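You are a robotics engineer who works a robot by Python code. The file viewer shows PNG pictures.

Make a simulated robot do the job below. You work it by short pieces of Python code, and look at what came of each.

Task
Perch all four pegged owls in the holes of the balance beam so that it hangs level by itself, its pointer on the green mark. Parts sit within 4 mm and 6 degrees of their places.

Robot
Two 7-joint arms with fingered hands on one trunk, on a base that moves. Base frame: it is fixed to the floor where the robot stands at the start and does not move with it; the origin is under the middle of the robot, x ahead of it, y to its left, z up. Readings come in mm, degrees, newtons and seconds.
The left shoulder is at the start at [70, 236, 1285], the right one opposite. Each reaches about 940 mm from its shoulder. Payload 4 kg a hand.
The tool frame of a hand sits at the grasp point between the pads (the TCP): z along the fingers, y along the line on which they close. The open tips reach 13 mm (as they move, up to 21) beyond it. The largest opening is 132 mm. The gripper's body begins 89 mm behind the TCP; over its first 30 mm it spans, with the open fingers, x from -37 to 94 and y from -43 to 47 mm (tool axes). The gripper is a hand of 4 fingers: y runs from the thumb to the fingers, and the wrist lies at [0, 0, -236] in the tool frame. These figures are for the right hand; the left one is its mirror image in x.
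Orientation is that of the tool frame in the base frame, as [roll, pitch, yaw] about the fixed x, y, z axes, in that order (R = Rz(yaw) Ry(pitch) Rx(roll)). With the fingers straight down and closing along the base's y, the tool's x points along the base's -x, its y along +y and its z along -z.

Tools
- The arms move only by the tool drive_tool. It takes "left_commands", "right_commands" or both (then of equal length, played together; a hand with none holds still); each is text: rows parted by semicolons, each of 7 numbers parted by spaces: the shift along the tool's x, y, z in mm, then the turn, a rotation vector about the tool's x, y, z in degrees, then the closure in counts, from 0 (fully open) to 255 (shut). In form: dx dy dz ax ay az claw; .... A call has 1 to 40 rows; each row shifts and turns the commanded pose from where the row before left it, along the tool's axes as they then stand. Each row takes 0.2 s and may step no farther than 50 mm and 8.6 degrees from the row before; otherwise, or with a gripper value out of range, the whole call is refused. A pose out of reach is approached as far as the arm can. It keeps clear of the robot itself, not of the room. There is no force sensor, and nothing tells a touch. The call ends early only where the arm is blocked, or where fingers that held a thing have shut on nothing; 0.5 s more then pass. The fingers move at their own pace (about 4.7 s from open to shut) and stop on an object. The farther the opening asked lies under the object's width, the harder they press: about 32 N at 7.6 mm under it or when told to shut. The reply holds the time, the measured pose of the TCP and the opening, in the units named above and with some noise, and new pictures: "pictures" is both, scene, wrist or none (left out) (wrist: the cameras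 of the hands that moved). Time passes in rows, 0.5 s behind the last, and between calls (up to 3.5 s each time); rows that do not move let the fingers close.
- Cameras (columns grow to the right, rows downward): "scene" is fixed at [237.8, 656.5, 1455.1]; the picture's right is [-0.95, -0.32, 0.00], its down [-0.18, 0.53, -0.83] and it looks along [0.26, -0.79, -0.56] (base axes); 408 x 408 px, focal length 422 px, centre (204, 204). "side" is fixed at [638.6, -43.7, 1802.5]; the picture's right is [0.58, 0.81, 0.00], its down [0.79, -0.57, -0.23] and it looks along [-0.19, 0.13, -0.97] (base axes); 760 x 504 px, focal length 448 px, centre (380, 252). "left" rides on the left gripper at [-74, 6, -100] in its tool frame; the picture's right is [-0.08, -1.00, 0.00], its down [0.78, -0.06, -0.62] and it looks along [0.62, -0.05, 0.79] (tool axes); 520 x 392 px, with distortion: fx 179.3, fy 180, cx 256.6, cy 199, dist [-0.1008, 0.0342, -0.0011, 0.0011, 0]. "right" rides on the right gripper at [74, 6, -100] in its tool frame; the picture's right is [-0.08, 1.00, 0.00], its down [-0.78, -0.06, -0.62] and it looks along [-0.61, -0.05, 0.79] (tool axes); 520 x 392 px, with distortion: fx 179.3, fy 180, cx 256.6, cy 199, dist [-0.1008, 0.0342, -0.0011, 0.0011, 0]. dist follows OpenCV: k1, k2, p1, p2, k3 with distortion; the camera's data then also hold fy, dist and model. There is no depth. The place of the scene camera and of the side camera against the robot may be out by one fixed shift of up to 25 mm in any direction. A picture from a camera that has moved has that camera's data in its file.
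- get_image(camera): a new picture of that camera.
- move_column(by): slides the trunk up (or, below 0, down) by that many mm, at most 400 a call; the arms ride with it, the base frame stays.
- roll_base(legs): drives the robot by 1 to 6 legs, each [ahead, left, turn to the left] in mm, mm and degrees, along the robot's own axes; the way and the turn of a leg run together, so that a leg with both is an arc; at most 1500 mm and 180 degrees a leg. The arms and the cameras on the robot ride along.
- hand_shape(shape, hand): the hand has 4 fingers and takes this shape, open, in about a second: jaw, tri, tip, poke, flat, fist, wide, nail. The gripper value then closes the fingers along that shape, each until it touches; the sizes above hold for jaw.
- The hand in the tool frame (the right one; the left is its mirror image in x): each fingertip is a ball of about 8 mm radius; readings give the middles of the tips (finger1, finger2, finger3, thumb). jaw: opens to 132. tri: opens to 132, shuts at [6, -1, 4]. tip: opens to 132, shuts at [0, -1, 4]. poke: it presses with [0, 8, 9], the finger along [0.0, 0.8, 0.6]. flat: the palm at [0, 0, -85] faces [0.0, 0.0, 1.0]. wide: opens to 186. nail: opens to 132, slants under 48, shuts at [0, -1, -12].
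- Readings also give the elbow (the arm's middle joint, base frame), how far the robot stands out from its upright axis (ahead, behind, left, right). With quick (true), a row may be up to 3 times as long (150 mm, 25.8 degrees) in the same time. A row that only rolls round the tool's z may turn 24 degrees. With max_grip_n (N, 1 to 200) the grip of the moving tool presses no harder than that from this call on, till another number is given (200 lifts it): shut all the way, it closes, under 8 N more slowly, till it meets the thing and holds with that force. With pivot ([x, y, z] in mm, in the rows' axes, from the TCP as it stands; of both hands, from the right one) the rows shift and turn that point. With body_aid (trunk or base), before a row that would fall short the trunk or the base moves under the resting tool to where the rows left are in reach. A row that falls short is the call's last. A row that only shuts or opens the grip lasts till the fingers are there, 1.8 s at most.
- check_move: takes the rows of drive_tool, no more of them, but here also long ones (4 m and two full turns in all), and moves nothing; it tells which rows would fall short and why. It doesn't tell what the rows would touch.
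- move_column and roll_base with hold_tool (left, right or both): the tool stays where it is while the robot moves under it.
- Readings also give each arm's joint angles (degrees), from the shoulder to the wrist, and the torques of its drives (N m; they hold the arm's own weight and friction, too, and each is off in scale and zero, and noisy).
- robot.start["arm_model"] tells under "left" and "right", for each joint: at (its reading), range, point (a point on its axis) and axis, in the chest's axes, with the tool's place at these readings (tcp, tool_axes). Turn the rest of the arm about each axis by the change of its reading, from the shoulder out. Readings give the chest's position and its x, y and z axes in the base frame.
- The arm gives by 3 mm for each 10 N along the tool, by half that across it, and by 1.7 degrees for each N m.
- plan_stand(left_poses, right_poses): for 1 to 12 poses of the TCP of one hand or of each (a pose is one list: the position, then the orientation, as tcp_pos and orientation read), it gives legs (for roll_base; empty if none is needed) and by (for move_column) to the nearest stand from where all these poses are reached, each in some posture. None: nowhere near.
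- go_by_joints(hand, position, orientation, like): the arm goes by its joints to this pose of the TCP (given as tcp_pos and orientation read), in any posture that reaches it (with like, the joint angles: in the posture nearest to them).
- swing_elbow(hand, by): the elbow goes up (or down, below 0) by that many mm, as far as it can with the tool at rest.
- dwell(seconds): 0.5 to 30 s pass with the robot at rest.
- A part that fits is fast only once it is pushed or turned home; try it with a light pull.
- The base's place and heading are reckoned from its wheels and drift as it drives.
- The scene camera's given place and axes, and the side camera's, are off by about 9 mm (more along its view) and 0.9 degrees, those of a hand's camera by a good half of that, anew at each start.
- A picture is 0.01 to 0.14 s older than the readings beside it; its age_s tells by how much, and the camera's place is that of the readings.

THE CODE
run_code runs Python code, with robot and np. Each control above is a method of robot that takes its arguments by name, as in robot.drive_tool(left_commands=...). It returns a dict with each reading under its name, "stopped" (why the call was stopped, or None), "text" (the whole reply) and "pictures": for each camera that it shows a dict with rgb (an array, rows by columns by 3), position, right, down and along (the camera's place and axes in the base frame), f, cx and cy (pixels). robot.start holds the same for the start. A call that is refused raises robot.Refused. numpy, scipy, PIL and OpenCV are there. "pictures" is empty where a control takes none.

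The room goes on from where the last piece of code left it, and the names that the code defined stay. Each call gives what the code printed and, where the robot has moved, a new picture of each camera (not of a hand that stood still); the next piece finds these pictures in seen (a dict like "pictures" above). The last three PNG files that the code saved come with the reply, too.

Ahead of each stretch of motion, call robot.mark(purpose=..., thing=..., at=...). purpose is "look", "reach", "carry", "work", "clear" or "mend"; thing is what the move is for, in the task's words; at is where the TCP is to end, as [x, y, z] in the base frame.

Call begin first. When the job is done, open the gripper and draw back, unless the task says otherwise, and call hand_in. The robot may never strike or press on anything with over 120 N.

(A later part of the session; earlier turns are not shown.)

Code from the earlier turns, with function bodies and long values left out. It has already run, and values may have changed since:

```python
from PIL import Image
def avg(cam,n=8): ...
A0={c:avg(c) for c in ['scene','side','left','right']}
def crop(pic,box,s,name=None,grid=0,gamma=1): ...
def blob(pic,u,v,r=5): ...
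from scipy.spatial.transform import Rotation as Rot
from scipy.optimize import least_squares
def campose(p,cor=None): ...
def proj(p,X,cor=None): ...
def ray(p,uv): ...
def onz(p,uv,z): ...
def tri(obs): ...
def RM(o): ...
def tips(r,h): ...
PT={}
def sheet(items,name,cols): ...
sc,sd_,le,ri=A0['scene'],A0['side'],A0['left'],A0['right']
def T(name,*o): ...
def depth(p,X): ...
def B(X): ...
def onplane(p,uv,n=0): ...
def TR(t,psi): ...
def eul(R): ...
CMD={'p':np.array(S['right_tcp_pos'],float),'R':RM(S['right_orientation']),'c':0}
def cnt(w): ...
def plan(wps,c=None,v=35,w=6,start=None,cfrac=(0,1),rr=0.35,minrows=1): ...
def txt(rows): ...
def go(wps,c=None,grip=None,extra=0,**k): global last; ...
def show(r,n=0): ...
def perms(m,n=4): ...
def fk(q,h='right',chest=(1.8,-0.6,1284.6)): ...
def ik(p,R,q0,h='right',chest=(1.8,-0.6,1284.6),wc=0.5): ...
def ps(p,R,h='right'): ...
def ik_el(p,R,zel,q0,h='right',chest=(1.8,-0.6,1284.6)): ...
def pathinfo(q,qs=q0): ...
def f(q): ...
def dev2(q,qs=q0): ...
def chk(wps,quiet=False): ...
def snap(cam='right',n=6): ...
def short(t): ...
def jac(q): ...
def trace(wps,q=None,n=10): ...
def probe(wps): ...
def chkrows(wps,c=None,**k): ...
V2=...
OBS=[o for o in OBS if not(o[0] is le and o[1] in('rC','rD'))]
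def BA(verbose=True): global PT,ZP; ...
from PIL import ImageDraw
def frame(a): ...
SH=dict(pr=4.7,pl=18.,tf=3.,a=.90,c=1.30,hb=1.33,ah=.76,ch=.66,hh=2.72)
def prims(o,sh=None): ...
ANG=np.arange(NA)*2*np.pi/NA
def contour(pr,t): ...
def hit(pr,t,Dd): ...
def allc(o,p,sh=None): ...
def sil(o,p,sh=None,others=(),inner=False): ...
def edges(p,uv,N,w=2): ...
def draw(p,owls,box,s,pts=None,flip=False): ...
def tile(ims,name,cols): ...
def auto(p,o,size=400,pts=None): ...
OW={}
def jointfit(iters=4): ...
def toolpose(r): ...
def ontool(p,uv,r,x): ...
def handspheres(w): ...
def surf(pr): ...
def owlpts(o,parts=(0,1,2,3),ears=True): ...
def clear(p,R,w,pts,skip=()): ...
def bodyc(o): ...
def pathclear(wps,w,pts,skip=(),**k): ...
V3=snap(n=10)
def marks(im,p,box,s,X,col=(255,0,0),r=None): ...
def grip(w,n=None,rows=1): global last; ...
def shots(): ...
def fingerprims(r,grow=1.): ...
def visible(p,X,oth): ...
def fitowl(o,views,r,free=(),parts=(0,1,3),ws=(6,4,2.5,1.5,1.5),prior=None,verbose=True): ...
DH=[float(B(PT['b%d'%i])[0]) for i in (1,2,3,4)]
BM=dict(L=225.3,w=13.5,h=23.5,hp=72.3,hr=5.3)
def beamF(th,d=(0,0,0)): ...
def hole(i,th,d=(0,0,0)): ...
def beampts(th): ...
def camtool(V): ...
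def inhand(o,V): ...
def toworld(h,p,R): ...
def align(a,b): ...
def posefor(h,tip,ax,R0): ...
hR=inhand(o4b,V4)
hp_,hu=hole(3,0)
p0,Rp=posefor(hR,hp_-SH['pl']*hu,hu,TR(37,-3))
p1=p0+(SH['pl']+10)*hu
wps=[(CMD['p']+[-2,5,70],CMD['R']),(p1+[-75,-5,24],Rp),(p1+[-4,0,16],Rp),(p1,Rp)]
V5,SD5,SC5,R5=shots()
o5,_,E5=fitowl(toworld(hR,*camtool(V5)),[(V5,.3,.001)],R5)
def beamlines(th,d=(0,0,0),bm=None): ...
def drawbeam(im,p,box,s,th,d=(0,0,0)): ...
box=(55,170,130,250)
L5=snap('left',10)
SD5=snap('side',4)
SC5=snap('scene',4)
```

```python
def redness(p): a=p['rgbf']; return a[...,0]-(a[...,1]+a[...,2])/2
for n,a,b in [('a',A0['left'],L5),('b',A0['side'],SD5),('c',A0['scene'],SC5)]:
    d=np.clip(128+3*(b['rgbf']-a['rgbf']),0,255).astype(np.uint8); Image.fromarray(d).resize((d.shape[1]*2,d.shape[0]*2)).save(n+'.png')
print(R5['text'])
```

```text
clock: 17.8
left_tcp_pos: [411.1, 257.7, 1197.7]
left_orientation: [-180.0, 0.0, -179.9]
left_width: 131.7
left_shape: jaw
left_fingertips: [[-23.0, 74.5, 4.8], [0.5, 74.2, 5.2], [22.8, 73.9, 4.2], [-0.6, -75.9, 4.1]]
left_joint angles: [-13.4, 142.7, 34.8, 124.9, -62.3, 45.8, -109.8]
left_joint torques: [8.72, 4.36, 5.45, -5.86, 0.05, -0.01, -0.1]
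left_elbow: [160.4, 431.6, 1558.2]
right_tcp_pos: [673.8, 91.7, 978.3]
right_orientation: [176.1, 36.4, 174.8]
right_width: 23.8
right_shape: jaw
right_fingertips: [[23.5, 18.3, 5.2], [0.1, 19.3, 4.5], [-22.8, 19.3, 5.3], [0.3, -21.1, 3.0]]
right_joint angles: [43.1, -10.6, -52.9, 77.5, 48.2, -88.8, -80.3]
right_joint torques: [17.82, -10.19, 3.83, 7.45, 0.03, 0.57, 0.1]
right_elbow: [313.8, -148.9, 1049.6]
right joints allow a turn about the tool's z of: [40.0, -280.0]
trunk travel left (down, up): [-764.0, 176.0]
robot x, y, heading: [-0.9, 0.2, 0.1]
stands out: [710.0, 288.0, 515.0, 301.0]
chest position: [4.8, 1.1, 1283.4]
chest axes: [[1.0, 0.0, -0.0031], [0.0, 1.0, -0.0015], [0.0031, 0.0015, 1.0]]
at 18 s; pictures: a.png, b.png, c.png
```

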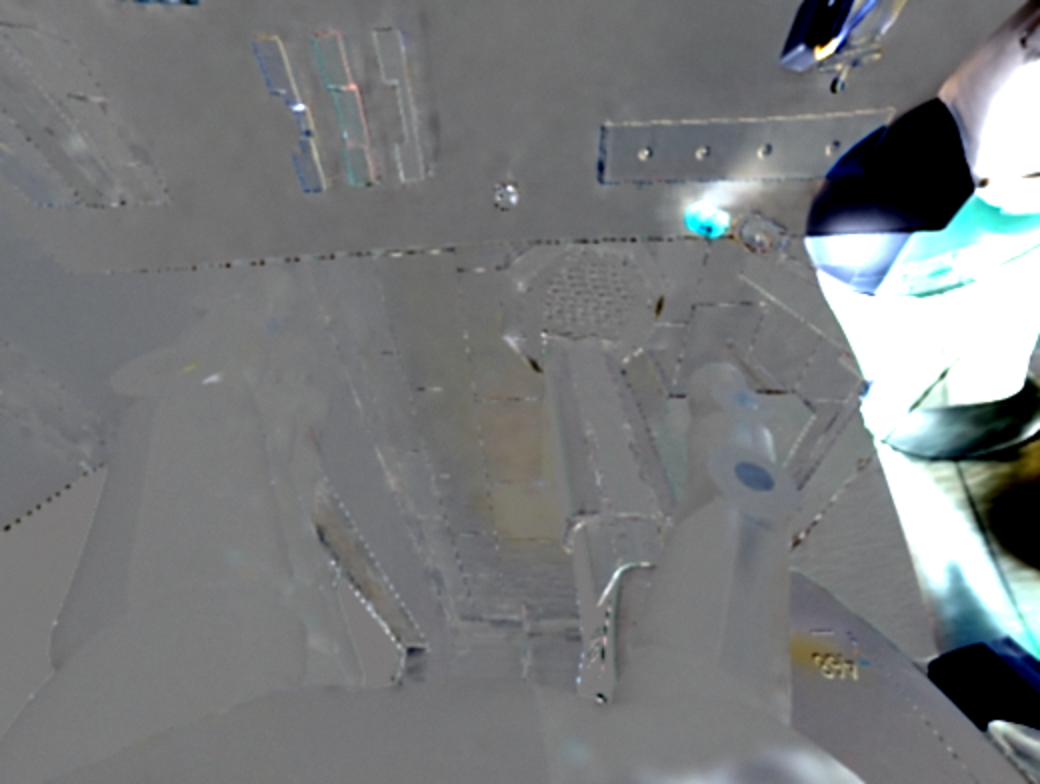

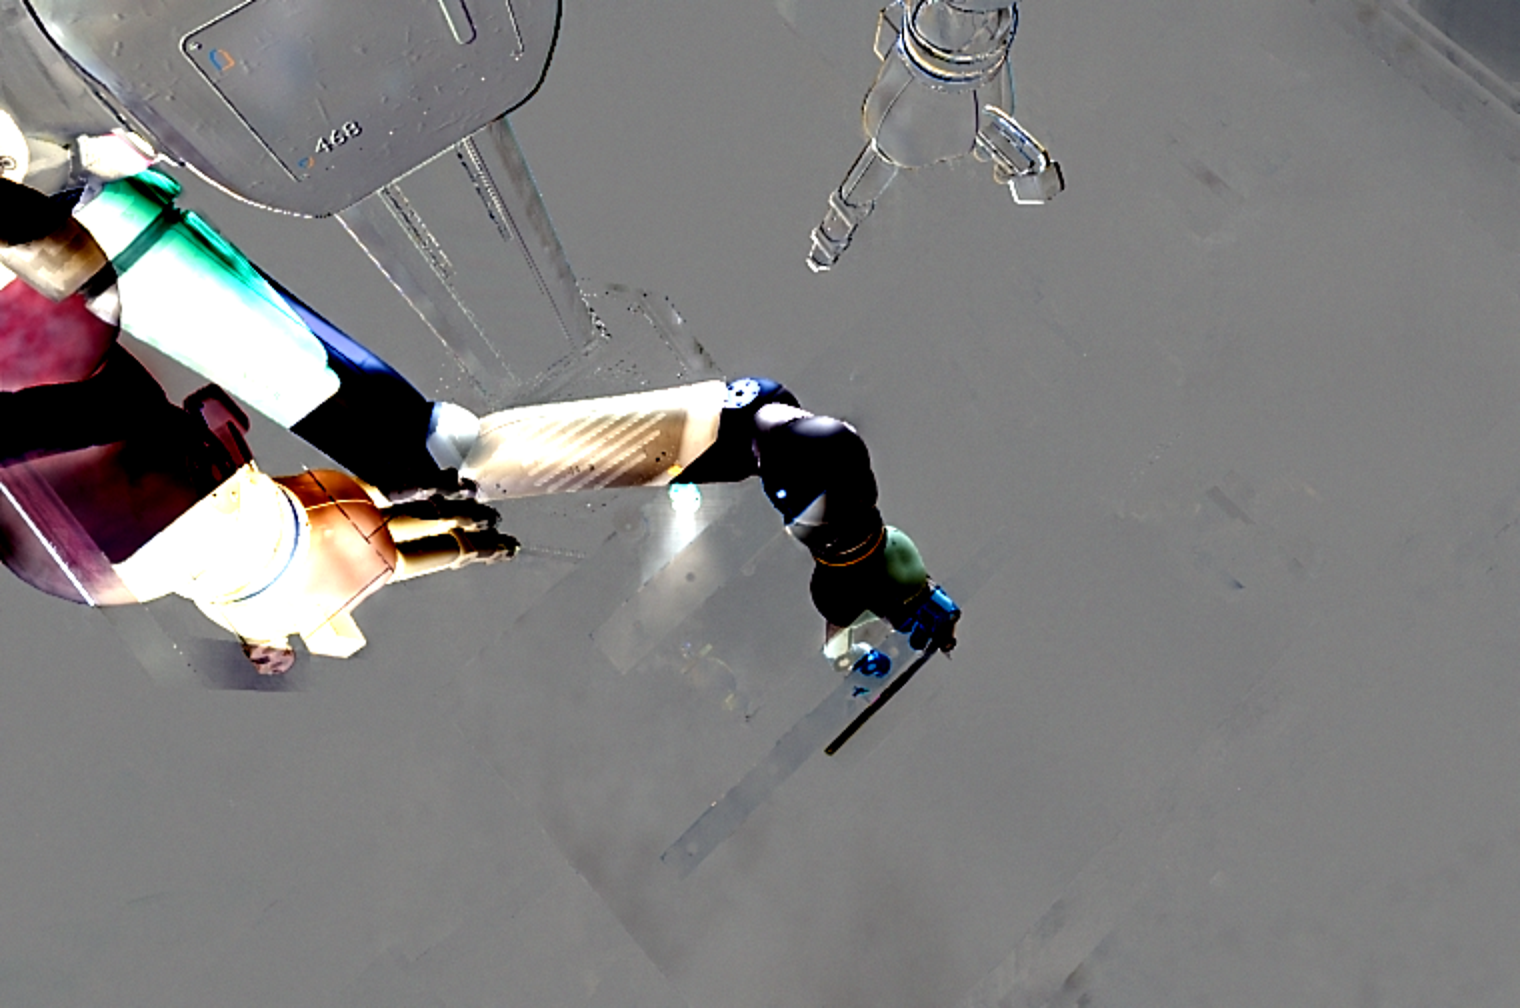

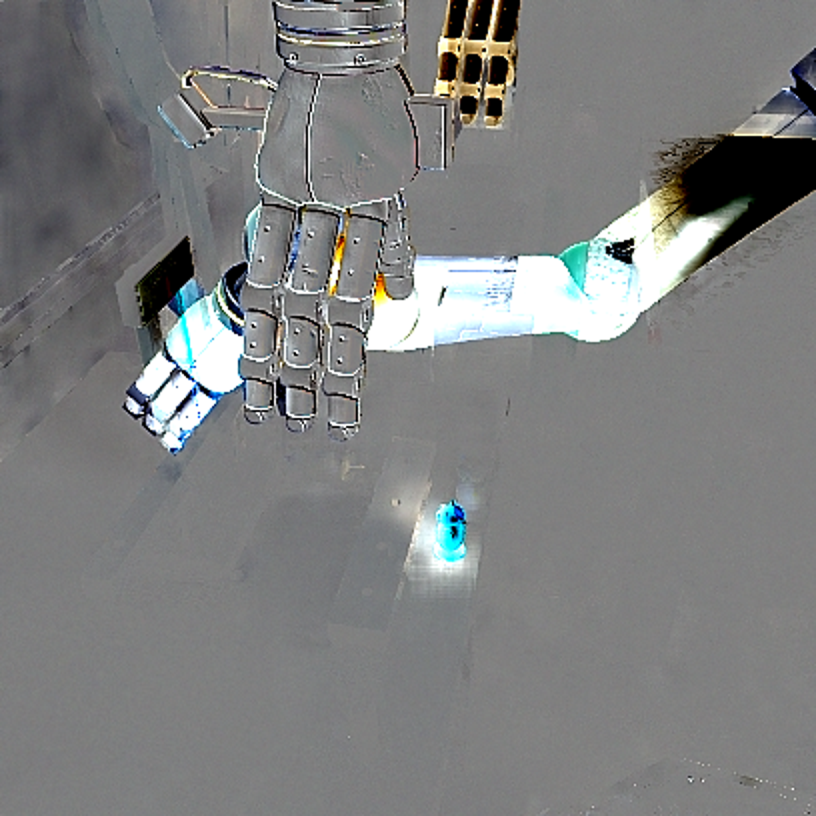

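```python
crop(V5,(0,130,140,210),9,'a.png',10); crop(V5,(390,55,470,115),10,'b.png',10)
print([blob(V5,*uv,r) for uv,r in [((252,127.4),11),((428,86),17),((104,169),10),((38,185),10)]])
def rackpts():
    A,Bq,Dq=PT['rA'],PT['rB'],PT['rD']; return np.array([A+(Bq-A)*a+(Dq-A)*b for a in np.linspace(0,1,9) for b in np.linspace(0,1,45)])
env=np.r_[beampts(0),rackpts(),owlpts(OW['B'])]
oY=OW['Y']; psiY=np.degrees(np.arctan2(oY['ax'][1],oY['ax'][0])); cY=oY['p']+33.5*oY['ax']; print(cY,psiY)
for t in (-4,-8,-11):
    R=TR(t,psiY); g=cY-R@np.array([0,0,3.3])
    wps=[(CMD['p']+[-65,-10,15],TR(35,0)),(g+[-15,5,85],TR(10,psiY)),(g+[-1,0,35],TR(t+3,psiY)),(g,R)]
    print(t,pathclear(wps[:1],26,env),pathclear(wps[1:],58,env,start=dict(p=wps[0][0],R=wps[0][1],c=0)),pathclear(wps,58,owlpts(oY)),short(chk(wps+[(g+[-10,0,50],TR(t+12,psiY)),([600,-70,1000],TR(70,7.5)),(PT['b2']+[0,0,70],TR(94+t,7.5)),(PT['b2']+[0,0,15],TR(94+t,7.5))],True)))
```

```text
[(np.float64(252.11), np.float64(127.31), np.float64(11.08)), (np.float64(429.57), np.float64(90.18), np.float64(16.79)), (np.float64(103.82), np.float64(168.93), np.float64(6.58)), (np.float64(34.99), np.float64(194.32), np.float64(8.85))]
[594.88 -61.87 819.03] 7.177444581275097
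-4 (12.5, 'tD', [673.0, 91.0, 979.0]) (15.4, 'box', [595.0, -62.0, 822.0]) (8.6, 'f1c', [595.0, -62.0, 824.0]) ok
-8 (12.5, 'tD', [673.0, 91.0, 979.0]) (6.3, 'box', [595.0, -62.0, 822.0]) (8.5, 'f1c', [595.0, -62.0, 824.0]) ok
-11 (12.5, 'tD', [673.0, 91.0, 979.0]) (-0.5, 'box', [596.0, -62.0, 822.0]) (8.6, 'f1c', [595.0, -62.0, 824.0]) ok
at 18 s; pictures: scene, side, a.png, b.png
```

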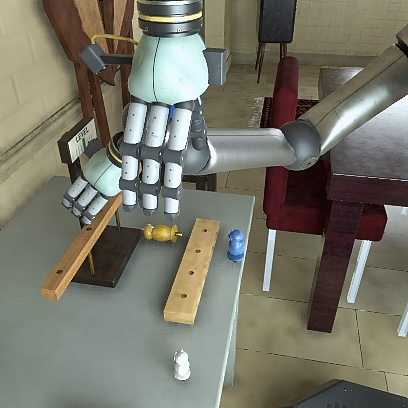

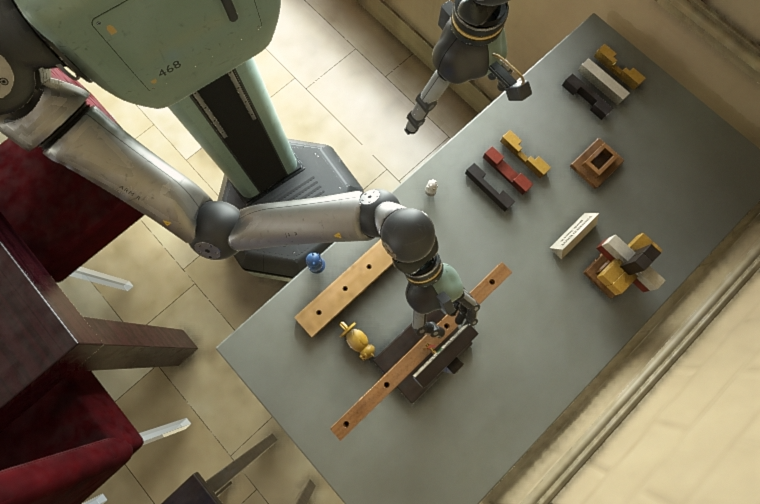

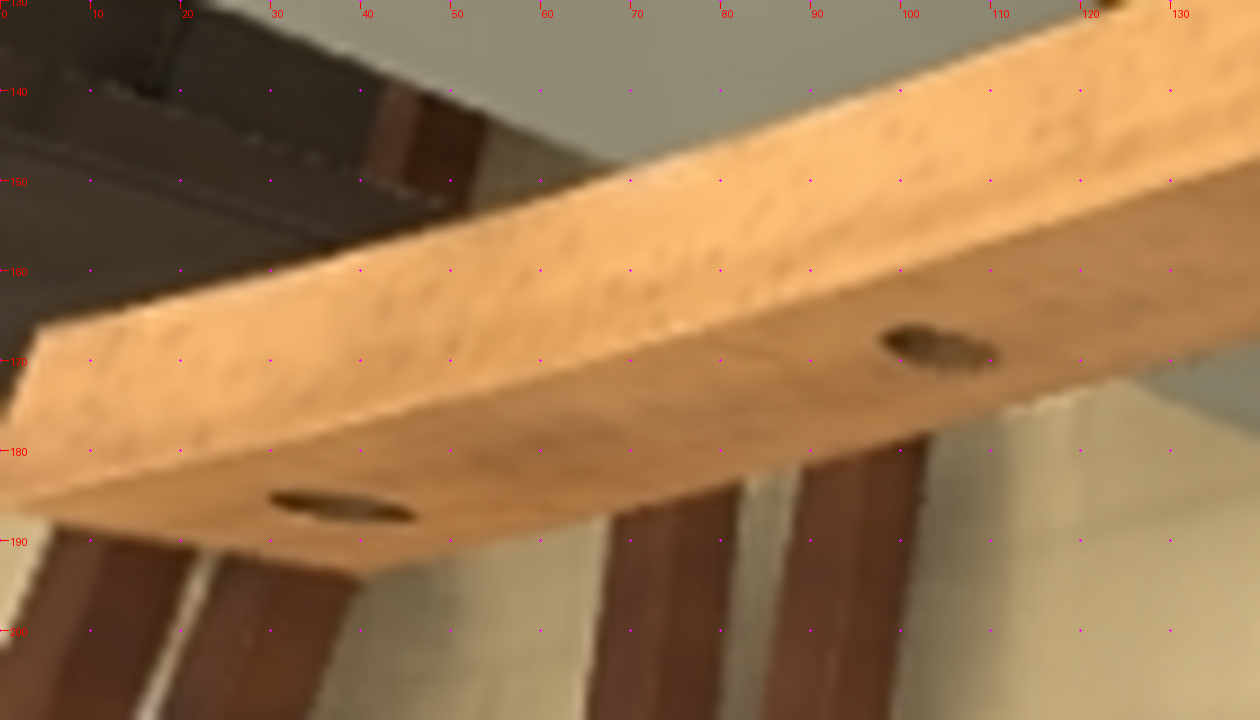

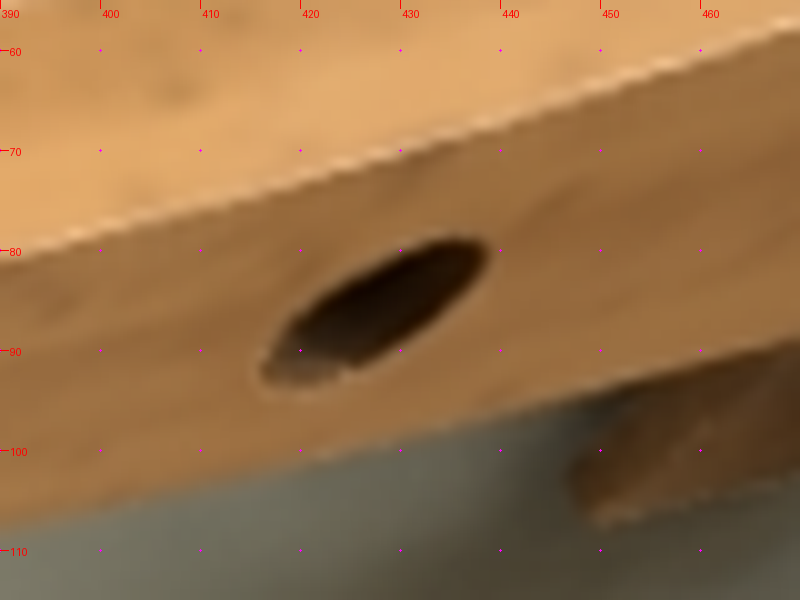

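```python
for k,uv,s in [('b1',(38.1,186.3),.5),('b2',(104.4,168.7),.3),('b3',(252.1,127.3),.25),('b4',(427.1,86.3),.4),('eB',(40.5,194),.8),('eA0',(4.2,166.3),.8)]: OBS.append((V5,k,uv,s))
BA(False); ZT=ZP['table']
c0=(PT['eA']+PT['eB']+PT['eC']+PT['eD'])/4; c0[2]=ZP['beam']
ub=PT['b4']-PT['b1']; ub[2]=0; ub/=np.linalg.norm(ub); nb=np.array([ub[1],-ub[0],0])
c0=c0+nb*np.mean([B(PT['b%d'%i])[1] for i in (1,2,3,4)])
DH=[float(B(PT['b%d'%i])[0]) for i in (1,2,3,4)]; print(c0,DH,[B(PT[k]) for k in ('eA','eB','eC','eD','piv')])
def fitbeam(p,th,r=None,owls=(),free=(),ws=(5,3,1.5,1.5),d0=(0,0,0),sdp=2.,verbose=True,yaw0=0,sdy=.3):
    oth=(fingerprims(r,3) if r else [])+[(k,c,F,d+1.5) for o in owls for k,c,F,d in prims(o)]
    x=np.r_[th,d0,yaw0,[BM[k] for k in free]]; cpos=campose(p)[0]
    def model(x):
        bm=dict(BM); bm.update(zip(free,x[5:])); X,Tg,lab=beamlines(x[0],x[1:4],bm); Rz=Rot.from_euler('z',x[4],degrees=True).as_matrix(); return (X-cpos)@Rz.T+cpos,Tg@Rz.T,lab
    for w in ws:
        X,Tg,lab=model(x); uv=proj(p,X); tg=proj(p,X+.01*Tg)-uv; N=np.c_[tg[:,1],-tg[:,0]]; N/=np.linalg.norm(N,axis=1)[:,None]
        q=(X-cpos)@campose(p)[1]; Hh,W=p['rgb'].shape[:2]
        m=(uv[:,0]>6)&(uv[:,0]<W-6)&(uv[:,1]>6)&(uv[:,1]<Hh-6)&(np.hypot(q[:,0],q[:,1])<1.45*q[:,2])&visible(p,X,oth)
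        E,G=edges(p,uv,N,w); m&=G>7
        def f(x):
            rr=((proj(p,model(x)[0][m])-E[m])*N[m]).sum(1)/(.3*max(1,w/1.5))
            return np.r_[np.sign(rr)*np.sqrt(np.log1p(rr*rr)),(x[1:4]-d0)/sdp,(x[4]-yaw0)/sdy]
        s=least_squares(f,x,max_nfev=25); x=s.x
    X,_,lab=model(x); holes=[X[lab=='h%d'%i].mean(0) for i in (1,2,3,4)]
    if verbose: print('beam th,d,yaw',x,'sd',np.sqrt(np.diag(np.linalg.pinv(s.jac.T@s.jac))),'n',m.sum(),'rms',np.sqrt(np.mean(s.fun**2)).round(2))
    return dict(x=x,holes=holes,up=beamF(x[0])[1][:,2],X=X)
fb=fitbeam(V5,0,R5,free=('w','h','hr','L')); BM.update(zip(('w','h','hr','L'),fb['x'][5:])); print(BM,fb['holes'])
oY,_,_=fitowl(OW['Y'],[(sd_,.6,.3),(sc,.6,.3),(ri,.6,.4)],None,parts=(0,1,2,3),ws=(2,1.5,1.5),prior=lambda o,s:[(o['p'][2]-ZT-o['s'])/.7]); OW['Y']=oY
psiY=np.degrees(np.arctan2(oY['ax'][1],oY['ax'][0])); cY=oY['p']+33.5*oY['ax']; print(cY,psiY,oY['ax'])
t=-5.5; R=TR(t,psiY); g=cY-R@np.array([0,0,3.3])
wps=[(CMD['p']+[-65,-10,15],TR(35,0)),(g+[-15,5,95],TR(10,psiY)),(g+[0,0,40],TR(t+3,psiY))]
robot.mark(purpose='reach',thing='yellow owl',at=g.round(0).tolist())
go(wps,cnt(56),v=28,cfrac=(.3,.6),extra=1)
V6,SD6,SC6,R6=shots()
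o6,_,E6=fitowl(oY,[(V6,.3,.3),(sd_,.6,.3),(sc,.6,.3)],R6,parts=(0,1,3),free=('s',),ws=(4,2,1.5,1.5))
tile([auto(V6,o6,800,E6[0])],'a.png',1)
```

```text
cost 31.74257480105917
scene [-5.81 13.13 23.23 -0.42 -0.17  0.04] [2.14 1.99 2.2  0.13 0.15 0.15]
side [ 6.78  9.46 20.26 -0.25 -0.1  -0.28] [2.59 2.82 1.63 0.19 0.17 0.11]
left [ 2.07 -0.08  6.58 -0.19  0.04 -0.33] [1.79 2.02 1.97 0.3  0.17 0.17]
right [0.86 2.38 0.48 0.51 0.43 0.13] [0.47 0.48 0.61 0.12 0.12 0.1 ]
{'rack': 825.5, 'table': 799.3, 'blk': 828.1, 'beam': 924.0, 'ct': 841.6, 'cb': 799.2} [array([ 0.01, -0.06, -0.09,  0.03,  0.02, -0.02]), array([-0.08, -0.  ,  0.03,  0.01,  0.01, -0.  ]), array([-0.09, -0.04, -0.07,  0.01, -0.02, -0.  ]), array([ 0.1 ,  0.3 ,  0.14, -0.04,  0.  ,  0.04])]
[681.77  36.09 923.99] [-197.63915369629058, -97.89308358966167, 58.20967509785715, 181.83357260053398] [array([-224.06,  -13.65,  923.83]), array([-224.36,   14.07,  924.03]), array([224.44,  13.61, 923.9 ]), array([223.98, -13.07, 924.21]), array([ -0.3 ,   0.98, 995.98])]
beam th,d,yaw [  0.11  -0.09  -0.1   -0.25   0.03  13.76  23.93   5.38 224.91] sd [0.02 0.07 0.14 0.05 0.02 0.03 0.06 0.04 0.74] n 342 rms 0.42
{'L': np.float64(224.90838927158404), 'w': np.float64(13.757435453682191), 'h': np.float64(23.930061487298406), 'hp': 72.3, 'hr': np.float64(5.380358681092368)} [array([ 707.94, -159.97,  924.11]), array([694.71, -61.1 , 923.92]), array([674.01,  93.62, 923.63]), array([657.62, 216.15, 923.4 ])]
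p [560.89 -65.99 820.9 ] tilt [56.73  7.08] tip [544.19 -68.08 822.01] sd [0.47 0.53 0.56 0.43 0.27] {} off [-0.06 -0.18  0.01 -0.02  0.18  0.28] n [147, 127, 118] rms 0.63
[594.06 -61.85 818.71] 7.115514221974601 [ 0.99  0.12 -0.07]
rows 14 t 21.2 stop None tcp [593.7, -60.6, 861.7] cmd [594.38 -61.81 861.99] dR [0.1  0.01 0.18] w 55.6
  tips [[23.2, 35.4, 4.9], [0.1, 35.2, 5.5], [-23.1, 35.1, 4.1], [-0.4, -38.1, 3.3]] 
  q [34.5, -4.9, -29.1, 75.4, 34.4, -114.1, -102.7] tau [19.24, -5.5, 2.3, 7.94, -0.04, -0.1, 0.02] elbow [288.5, -192.2, 1011.8] chest [4.5, 1.2, 1285.0]
p [560.91 -65.92 823.96] tilt [56.62  7.31] tip [544.25 -68.07 825.38] sd [0.2  0.21 0.49 0.17 0.1  0.07] {'s': 21.349} off [-0.01 -0.01 -0.06  0.05 -0.02  0.46] n [95, 115, 81] rms 0.7
at 21 s; pictures: scene, right, side, a.png
```

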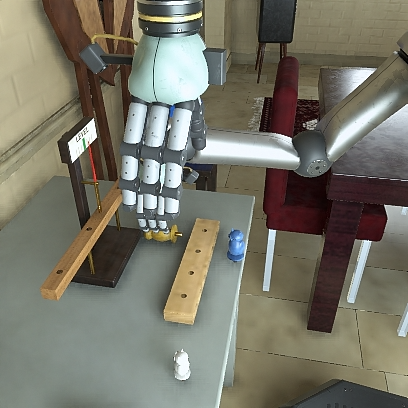

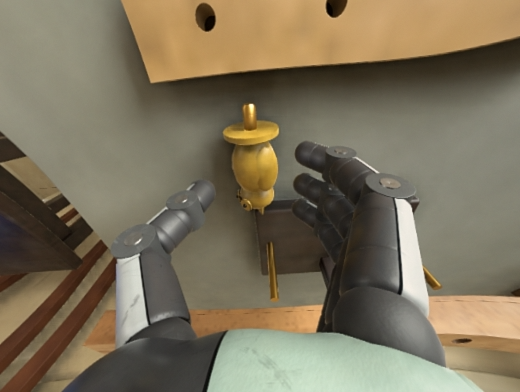

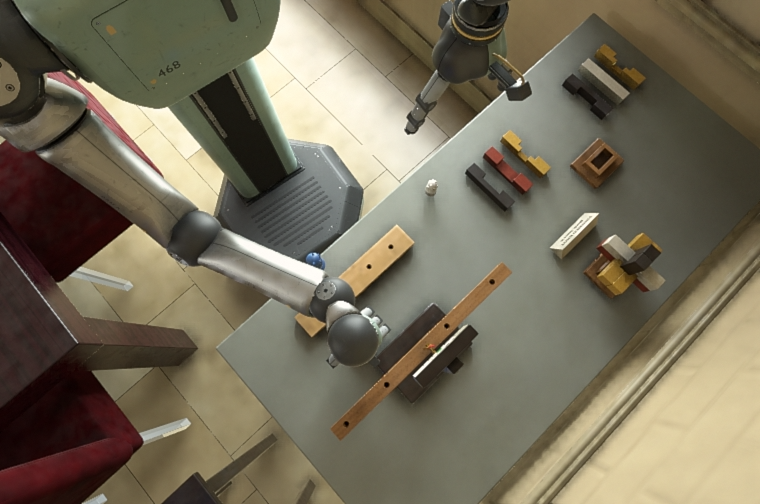

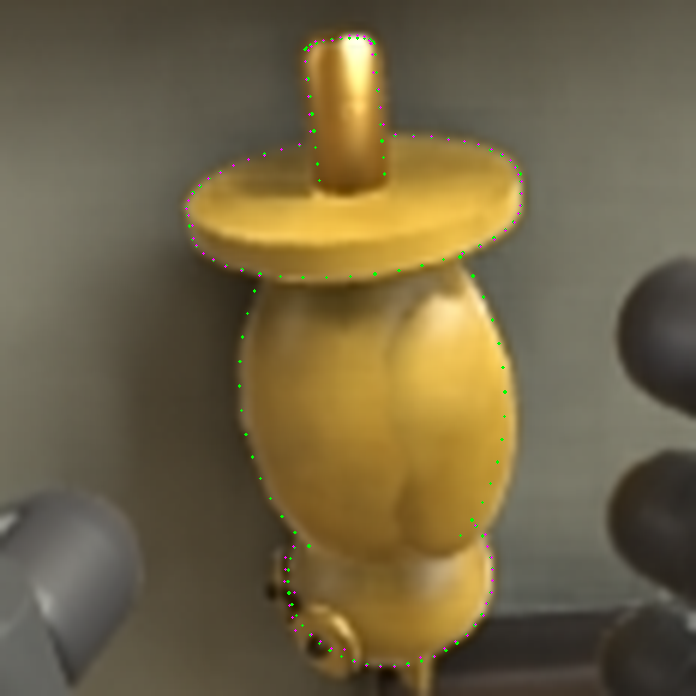

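```python
box=(140,0,360,100); marks(crop(V6,box,6,None,10),V6,box,6,[PT['r1'],PT['r2'],PT['rB']]).save('a.png')
for zt in (799.3,800.3):
    o6,_,E6=fitowl(oY,[(V6,.3,.3),(sd_,.6,.3),(sc,.6,.3),(V2,.5,.3)],None,parts=(0,1,3),free=('s','pl'),ws=(3,2,1.5,1.5),prior=lambda o,s:[(o['p'][2]-zt-o['s']*.997)/.3])
o6b,_,E6=fitowl(o6,[(V6,.3,.3),(sd_,.6,.3),(sc,.6,.3),(V2,.5,.3)],None,parts=(0,1,3),free=('s','pl'),ws=(1.5,1.5))
tile([auto(V2,o6,500),auto(sc,o6,500),auto(V3,o6,500)],'b.png',3)
```

```text
p [561.4  -66.02 821.46] tilt [56.64  7.27] tip [544.33 -68.21 822.89] sd [0.21 0.2  0.23 0.17 0.1  0.05 0.11] {'s': 21.666, 'pl': 17.269} off [ 0.1   0.17 -0.33 -0.3   0.15 -0.21  0.09  0.09] n [95, 114, 100, 63] rms 0.72
p [561.25 -65.96 822.14] tilt [56.63  7.27] tip [544.26 -68.15 823.58] sd [0.21 0.2  0.22 0.16 0.09 0.04 0.11] {'s': 21.572, 'pl': 17.192} off [ 0.05  0.15 -0.25 -0.2   0.11 -0.04  0.13 -0.12] n [95, 115, 100, 63] rms 0.71
p [561.02 -65.89 823.15] tilt [56.62  7.29] tip [544.15 -68.07 824.59] sd [0.22 0.2  0.4  0.16 0.09 0.06 0.12] {'s': 21.435, 'pl': 17.071} off [-0.03  0.13 -0.13 -0.05  0.05  0.2   0.19 -0.42] n [95, 115, 100, 63] rms 0.71
at 21 s; pictures: a.png, b.png
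```

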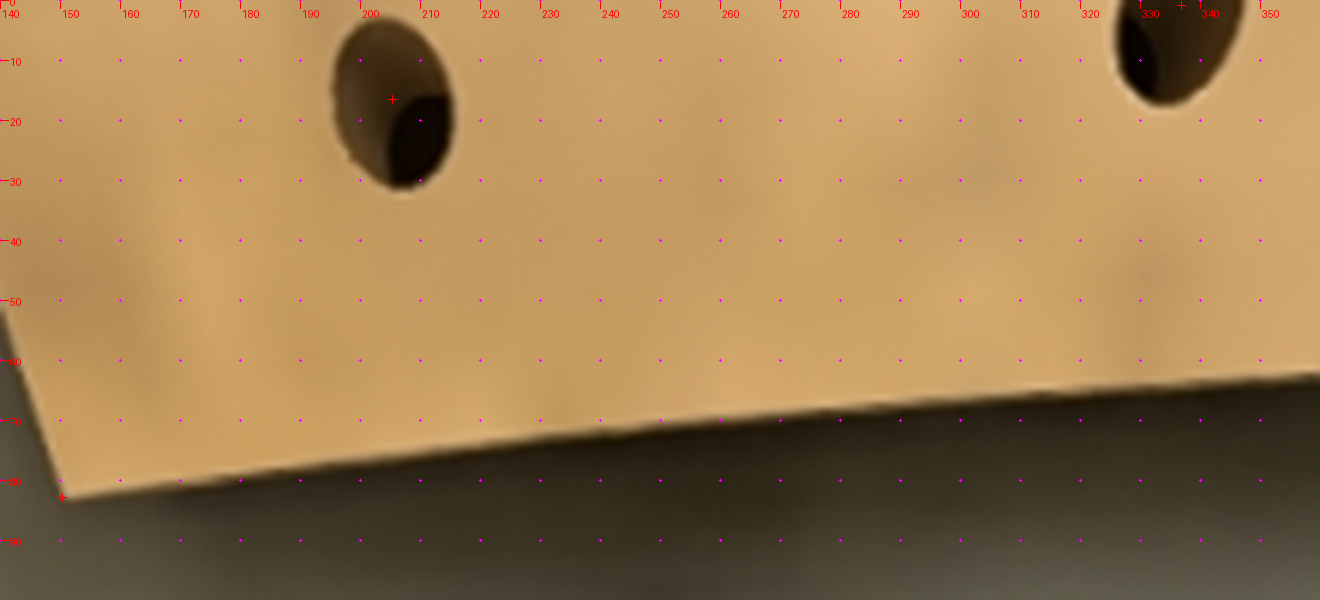

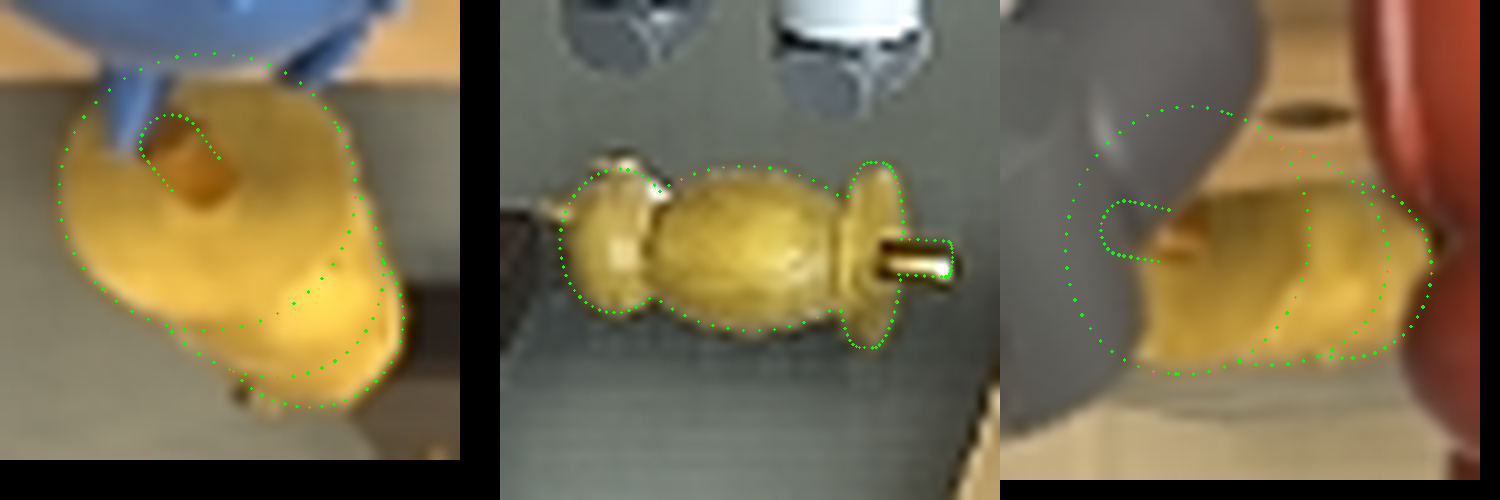

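```python
oY=o6; OW['Y']=oY; SH['pl']=17.; ZT=800.
psiY=np.degrees(np.arctan2(oY['ax'][1],oY['ax'][0])); cY=oY['p']+34*oY['ax']
R=TR(-5,psiY); g=cY-R@np.array([0,0,2.5]); print(camtool(V6)[0]-CMD['p'],g)
a=chkrows([(g,R)],v=12); print(a)
if a=='ok':
    go([(g,R)],v=12,extra=1)
    V7,SD7,SC7,R7=shots()
    o7,_,E7=fitowl(oY,[(V7,.3,.001)],R7,ws=(4,2,1.5,1.5)); h=inhand(o7,V7); print(h,h['p']+34*h['ax'])
    box=(170,80,340,250); marks(draw(V7,[o7],box,6),V7,box,6,tips(R7,'right')-R7['right_tcp_pos']+camtool(V7)[0],r=8).save('a.png')
```

```text
[-0.56  0.72 -1.01] [595.07 -61.62 821.8 ]
ok
rows 7 t 22.8 stop None tcp [594.8, -63.0, 821.5] cmd [595.07 -61.62 821.8 ] dR [ 0.01 -0.1  -0.01] w 55.6
  tips [[23.2, 35.4, 4.9], [0.1, 35.2, 5.5], [-23.1, 35.1, 4.1], [-0.4, -38.1, 3.3]] 
  q [33.8, -7.3, -25.9, 67.9, 32.8, -108.9, -103.7] tau [18.52, -6.82, 1.53, 8.29, 0.03, -0.01, -0.04] elbow [281.9, -173.9, 1013.8] chest [4.5, 1.3, 1285.0]
p [561.99 -66.69 822.18] tilt [56.63  7.32] tip [545.18 -68.87 823.57] sd [0.05 0.05 0.15 0.12 0.08] {} off [-0.  0.] n [93] rms 0.86
{'p': array([34.16,  0.62,  1.24]), 'ax': array([-1.,  0., -0.]), 's': np.float64(21.57246934943578)} [0.16 0.67 1.15]
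at 23 s; pictures: scene, right, side, a.png
```

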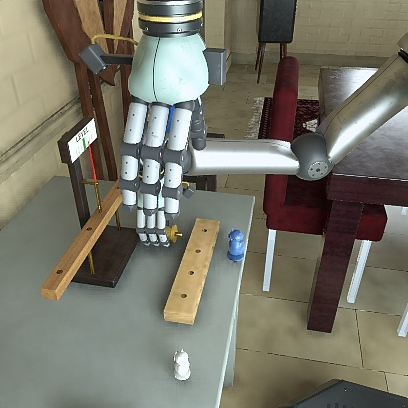

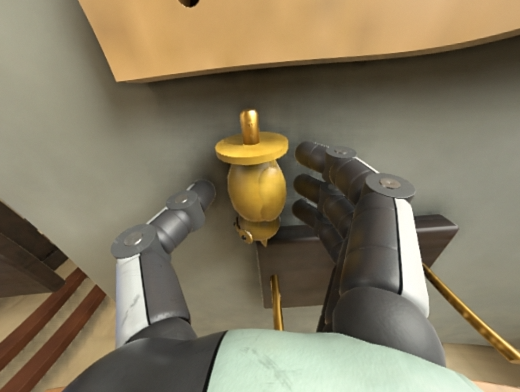

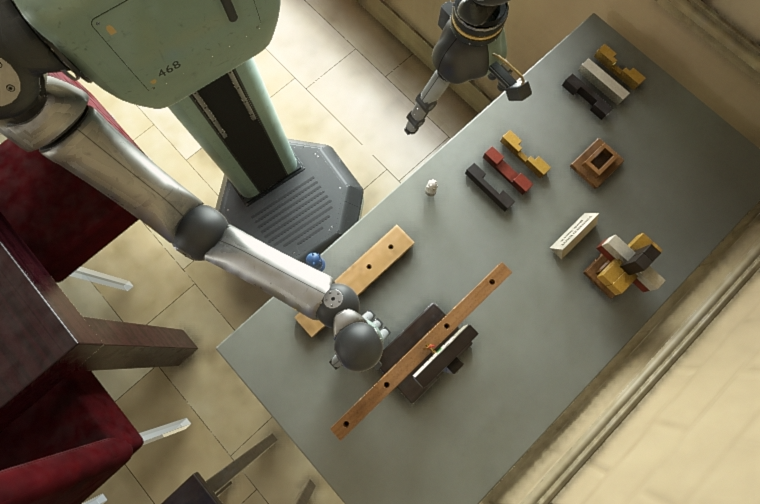

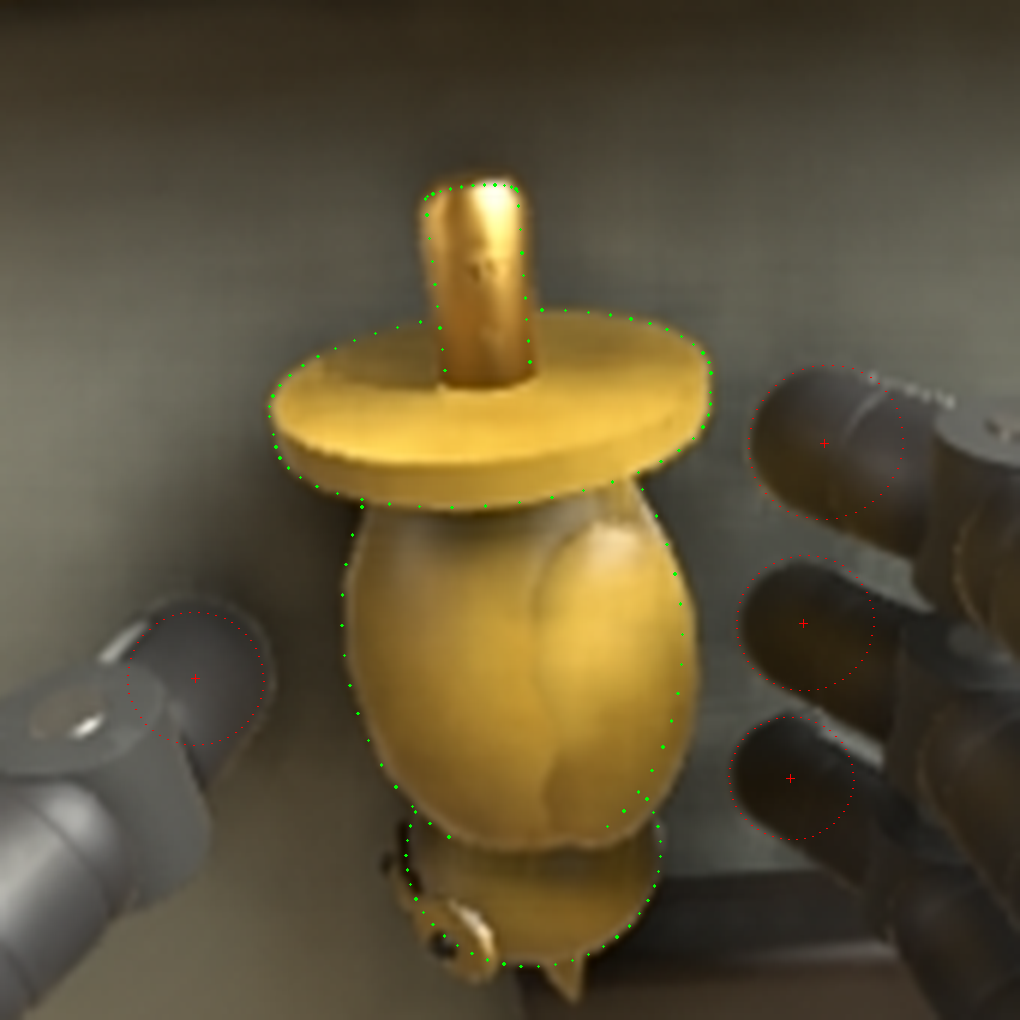

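```python
SH['pr']=4.4
grip(0,6,rows=2)
V8,SD8,SC8,R8=shots()
o8,_,E8=fitowl(o7,[(V8,.3,.001)],R8); hY=inhand(o8,V8); print(hY,np.degrees(hY['ax'][1:]),hY['p']+34*hY['ax'])
def tipsV(V,r): tp,Rt=camtool(V); return tp+np.array(r['right_fingertips'])@Rt.T
box=(170,80,340,250); marks(draw(V8,[o8],box,6),V8,box,6,tipsV(V8,R8),r=8).save('a.png')
```

```text
rows 0 t 25.0 stop None tcp [594.7, -63.0, 821.1] cmd [595.07 -61.62 821.8 ] dR [ 0.01 -0.1  -0.01] w 33.5
  tips [[23.4, 19.3, 4.7], [-0.2, 24.0, 5.2], [-22.9, 21.4, 5.1], [-0.4, -28.6, 2.7]] 
  q [33.8, -7.3, -26.0, 68.0, 32.8, -108.8, -103.8] tau [19.41, -6.35, 1.16, 8.16, 0.03, -0.1, -0.02] elbow [283.2, -177.9, 1013.8] chest [4.7, 1.3, 1285.0]
p [561.65 -70.23 822.44] tilt [56.37  9.01] tip [544.92 -72.9  823.9 ] sd [0.05 0.05 0.16 0.13 0.09] {} off [-0.  0.] n [90] rms 0.87
{'p': array([34.91, -2.75,  0.63]), 'ax': array([-1.  ,  0.03,  0.  ]), 's': np.float64(21.57246934943578)} [1.8  0.08] [ 0.93 -1.68  0.68]
at 25 s; pictures: scene, right, side, a.png
```

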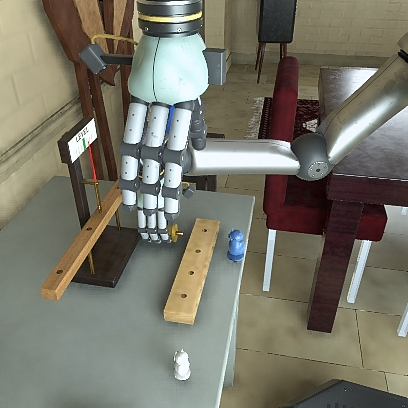

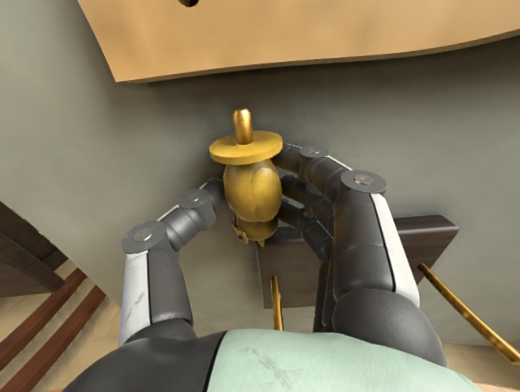

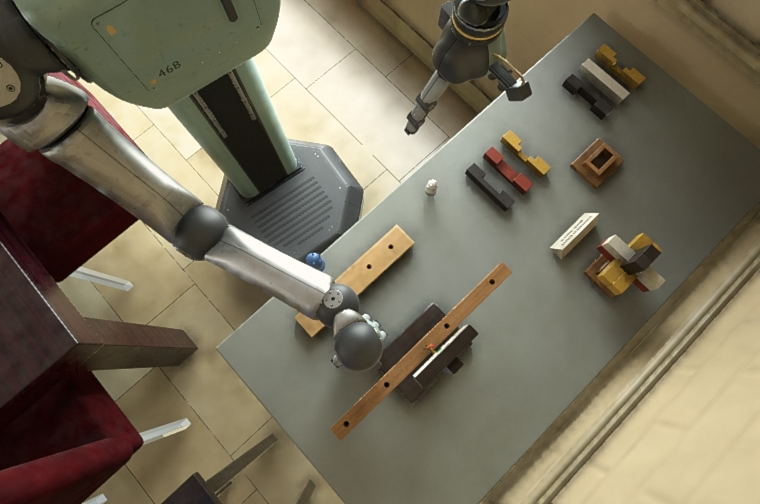

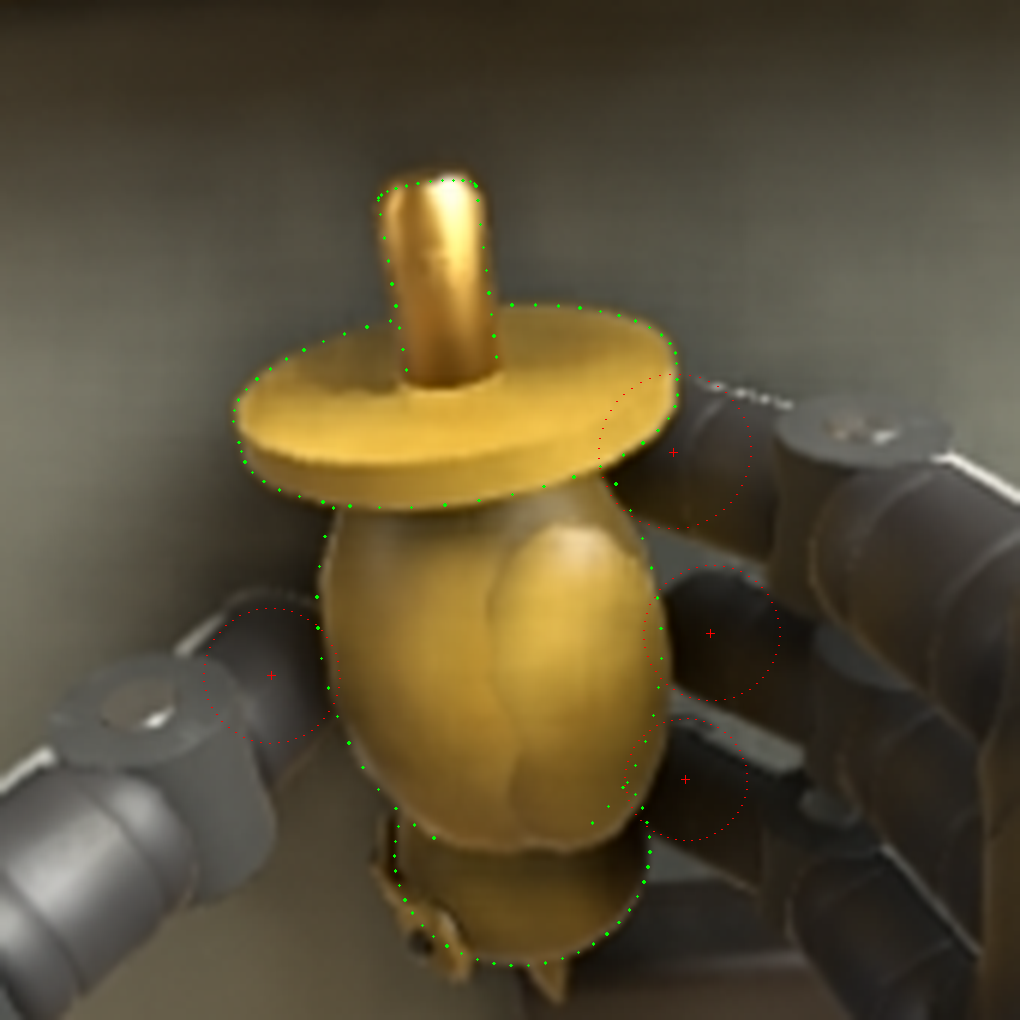

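```python
hp_,hu=hole(2,0); pY,RY=posefor(hY,hp_-SH['pl']*hu,hu,TR(90,7.5)); print(pY)
robot.mark(purpose='carry',thing='yellow owl',at=pY.round(0).tolist())
go([(CMD['p']+[-1,0,12],CMD['R'])],v=7,grip=6)
def held(h,name='a.png',ax=34,**k):
    V,SD,SC,r=shots(); o,_,E=fitowl(toworld(h,*camtool(V)),[(V,.3,.001)],r,**k); h2=inhand(o,V)
    print('in hand',h2['p'],h2['ax']*100,'pinch',h2['p']+ax*h2['ax'],'turn',np.degrees(np.arccos(min(1,h['ax']@h2['ax']))).round(2))
    box=(170,70,340,250); marks(draw(V,[o],box,5),V,box,5,tipsV(V,r),r=8).save(name)
    return V,SD,SC,r,o,h2
V9,SD9,SC9,R9,o9,hY=held(hY)
last=robot.dwell(seconds=1.5); show(last)
V9,SD9,SC9,R9,o9,hY=held(hY)
```

```text
[693.81 -59.4  958.97]
rows 3 t 26.1 stop None tcp [594.1, -61.7, 834.4] cmd [594.07 -61.62 833.8 ] dR [ 0.21 -0.07 -0.03] w 33.5
  tips [[23.4, 19.3, 4.7], [-0.2, 24.0, 5.2], [-22.9, 21.4, 5.1], [-0.4, -28.6, 2.7]] 
  q [34.1, -6.7, -26.8, 69.9, 32.7, -110.9, -103.0] tau [19.89, -7.26, 1.86, 7.84, -0.01, -0.06, -0.02] elbow [287.5, -177.4, 1013.4] chest [4.7, 1.3, 1285.0]
p [559.31 -68.55 835.28] tilt [56.37  8.83] tip [542.59 -71.17 836.84] sd [0.05 0.05 0.16 0.13 0.09] {} off [-0.  0.] n [89] rms 0.95
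in hand [34.9  -2.76  0.62] [-99.95   3.04   0.81] pinch [ 0.92 -1.73  0.9 ] turn 0.39
rows 0 t 27.6 stop None tcp [594.1, -61.6, 834.3] cmd [594.07 -61.62 833.8 ] dR [ 0.01 -0.1  -0.01] w 32.8
  tips [[23.4, 19.3, 4.7], [0.4, 24.7, 5.1], [-22.9, 21.4, 5.1], [-0.4, -28.6, 2.7]] 
  q [34.1, -6.7, -26.8, 69.9, 32.7, -111.0, -103.0] tau [19.71, -6.7, 1.9, 8.56, 0.08, -0.11, -0.01] elbow [287.5, -177.4, 1013.4] chest [4.7, 1.3, 1285.0]
p [559.25 -68.49 834.95] tilt [56.35  8.87] tip [542.53 -71.12 836.54] sd [0.05 0.05 0.17 0.13 0.1 ] {} off [-0.  0.] n [89] rms 0.94
in hand [34.87 -2.71  0.83] [-99.95   3.12   0.95] pinch [ 0.89 -1.65  1.15] turn 0.09
at 28 s; pictures: scene, right, side, a.png
```

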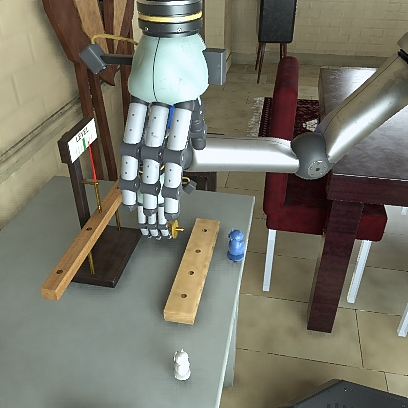

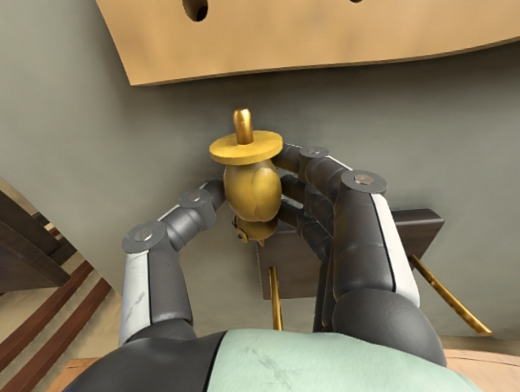

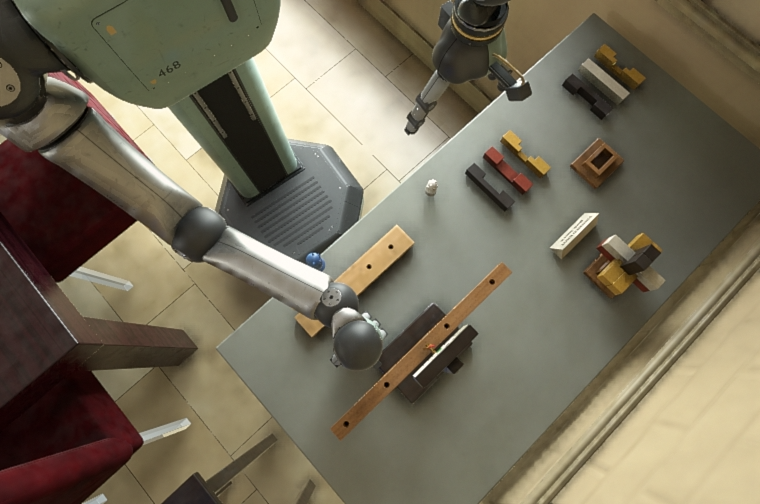

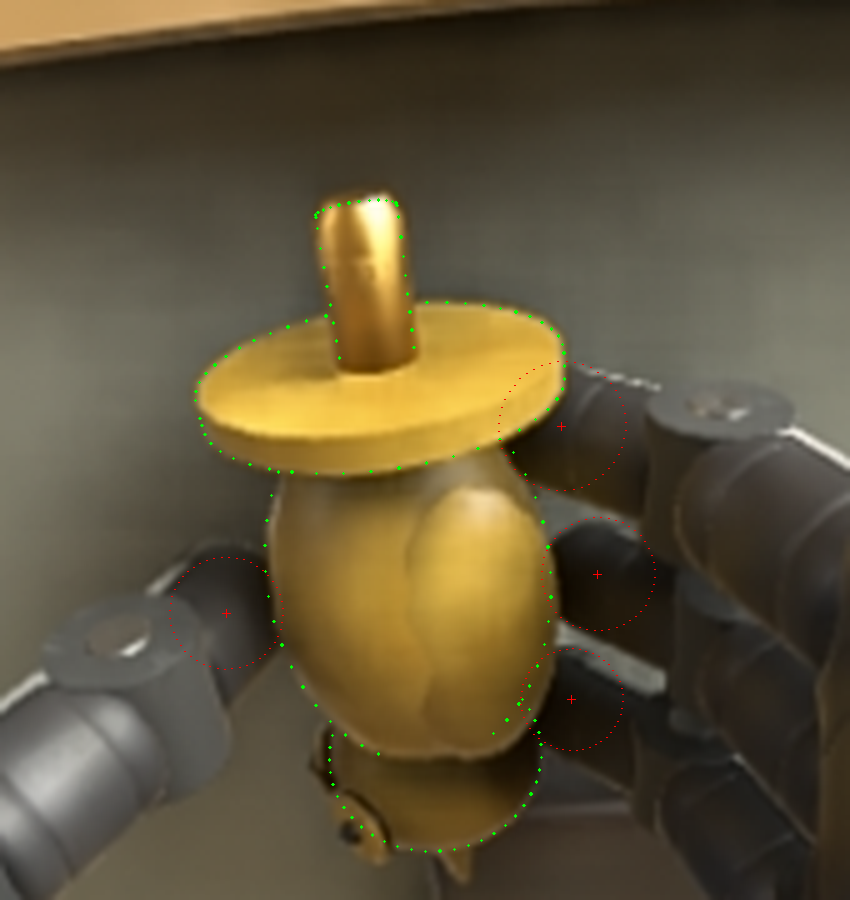

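```python
pY,RY=posefor(hY,hp_-SH['pl']*hu,hu,TR(90,7.5)); p1=pY+(SH['pl']+10)*hu
wps=[(np.array([588,-62,885.]),TR(10,7.5)),(np.array([600,-65,975.]),TR(62,7.5)),(p1+[-35,-3,14],RY),(p1+[0,0,10],RY),(p1,RY)]
env=np.r_[beampts(0),rackpts(),owlpts(OW['B'])]
def owlclear(wps,h,pts,**k):
    _,_,ps=plan(wps,v=6,w=1.2,**k); from scipy.spatial import cKDTree; Tt=cKDTree(pts)
    return min((round(float(Tt.query(owlpts(toworld(h,p,R)))[0].min()),1),p.round(0).tolist()) for p,R in ps)
a=chkrows(wps+[(pY,RY)],v=24,w=6); cl=pathclear(wps,33,env); oc=owlclear(wps,hY,env); print(a,cl,oc,clear(pY,RY,30,env))
if a=='ok' and cl[0]>8 and oc[0]>8:
    go(wps,v=24,w=6,grip=6,extra=1)
    V10,SD10,SC10,R10,o10,hY=held(hY)
    fb=fitbeam(V10,0,R10,[o10]); print(fb['holes'][1])
    box=(0,0,520,200); drawbeam(draw(V10,[o10],box,3),V10,box,3,fb['x'][0],fb['x'][1:4]).save('b.png')
    box=(350,350,425,425); drawbeam(draw(SD10,[o10],box,12),SD10,box,12,0).save('c.png')
```

```text
ok (19.0, 'f3c', [594.0, -62.0, 835.0]) (1.9, [594.0, -62.0, 835.0]) (1.5, 'f1D')
at 28 s; pictures: scene, side
```

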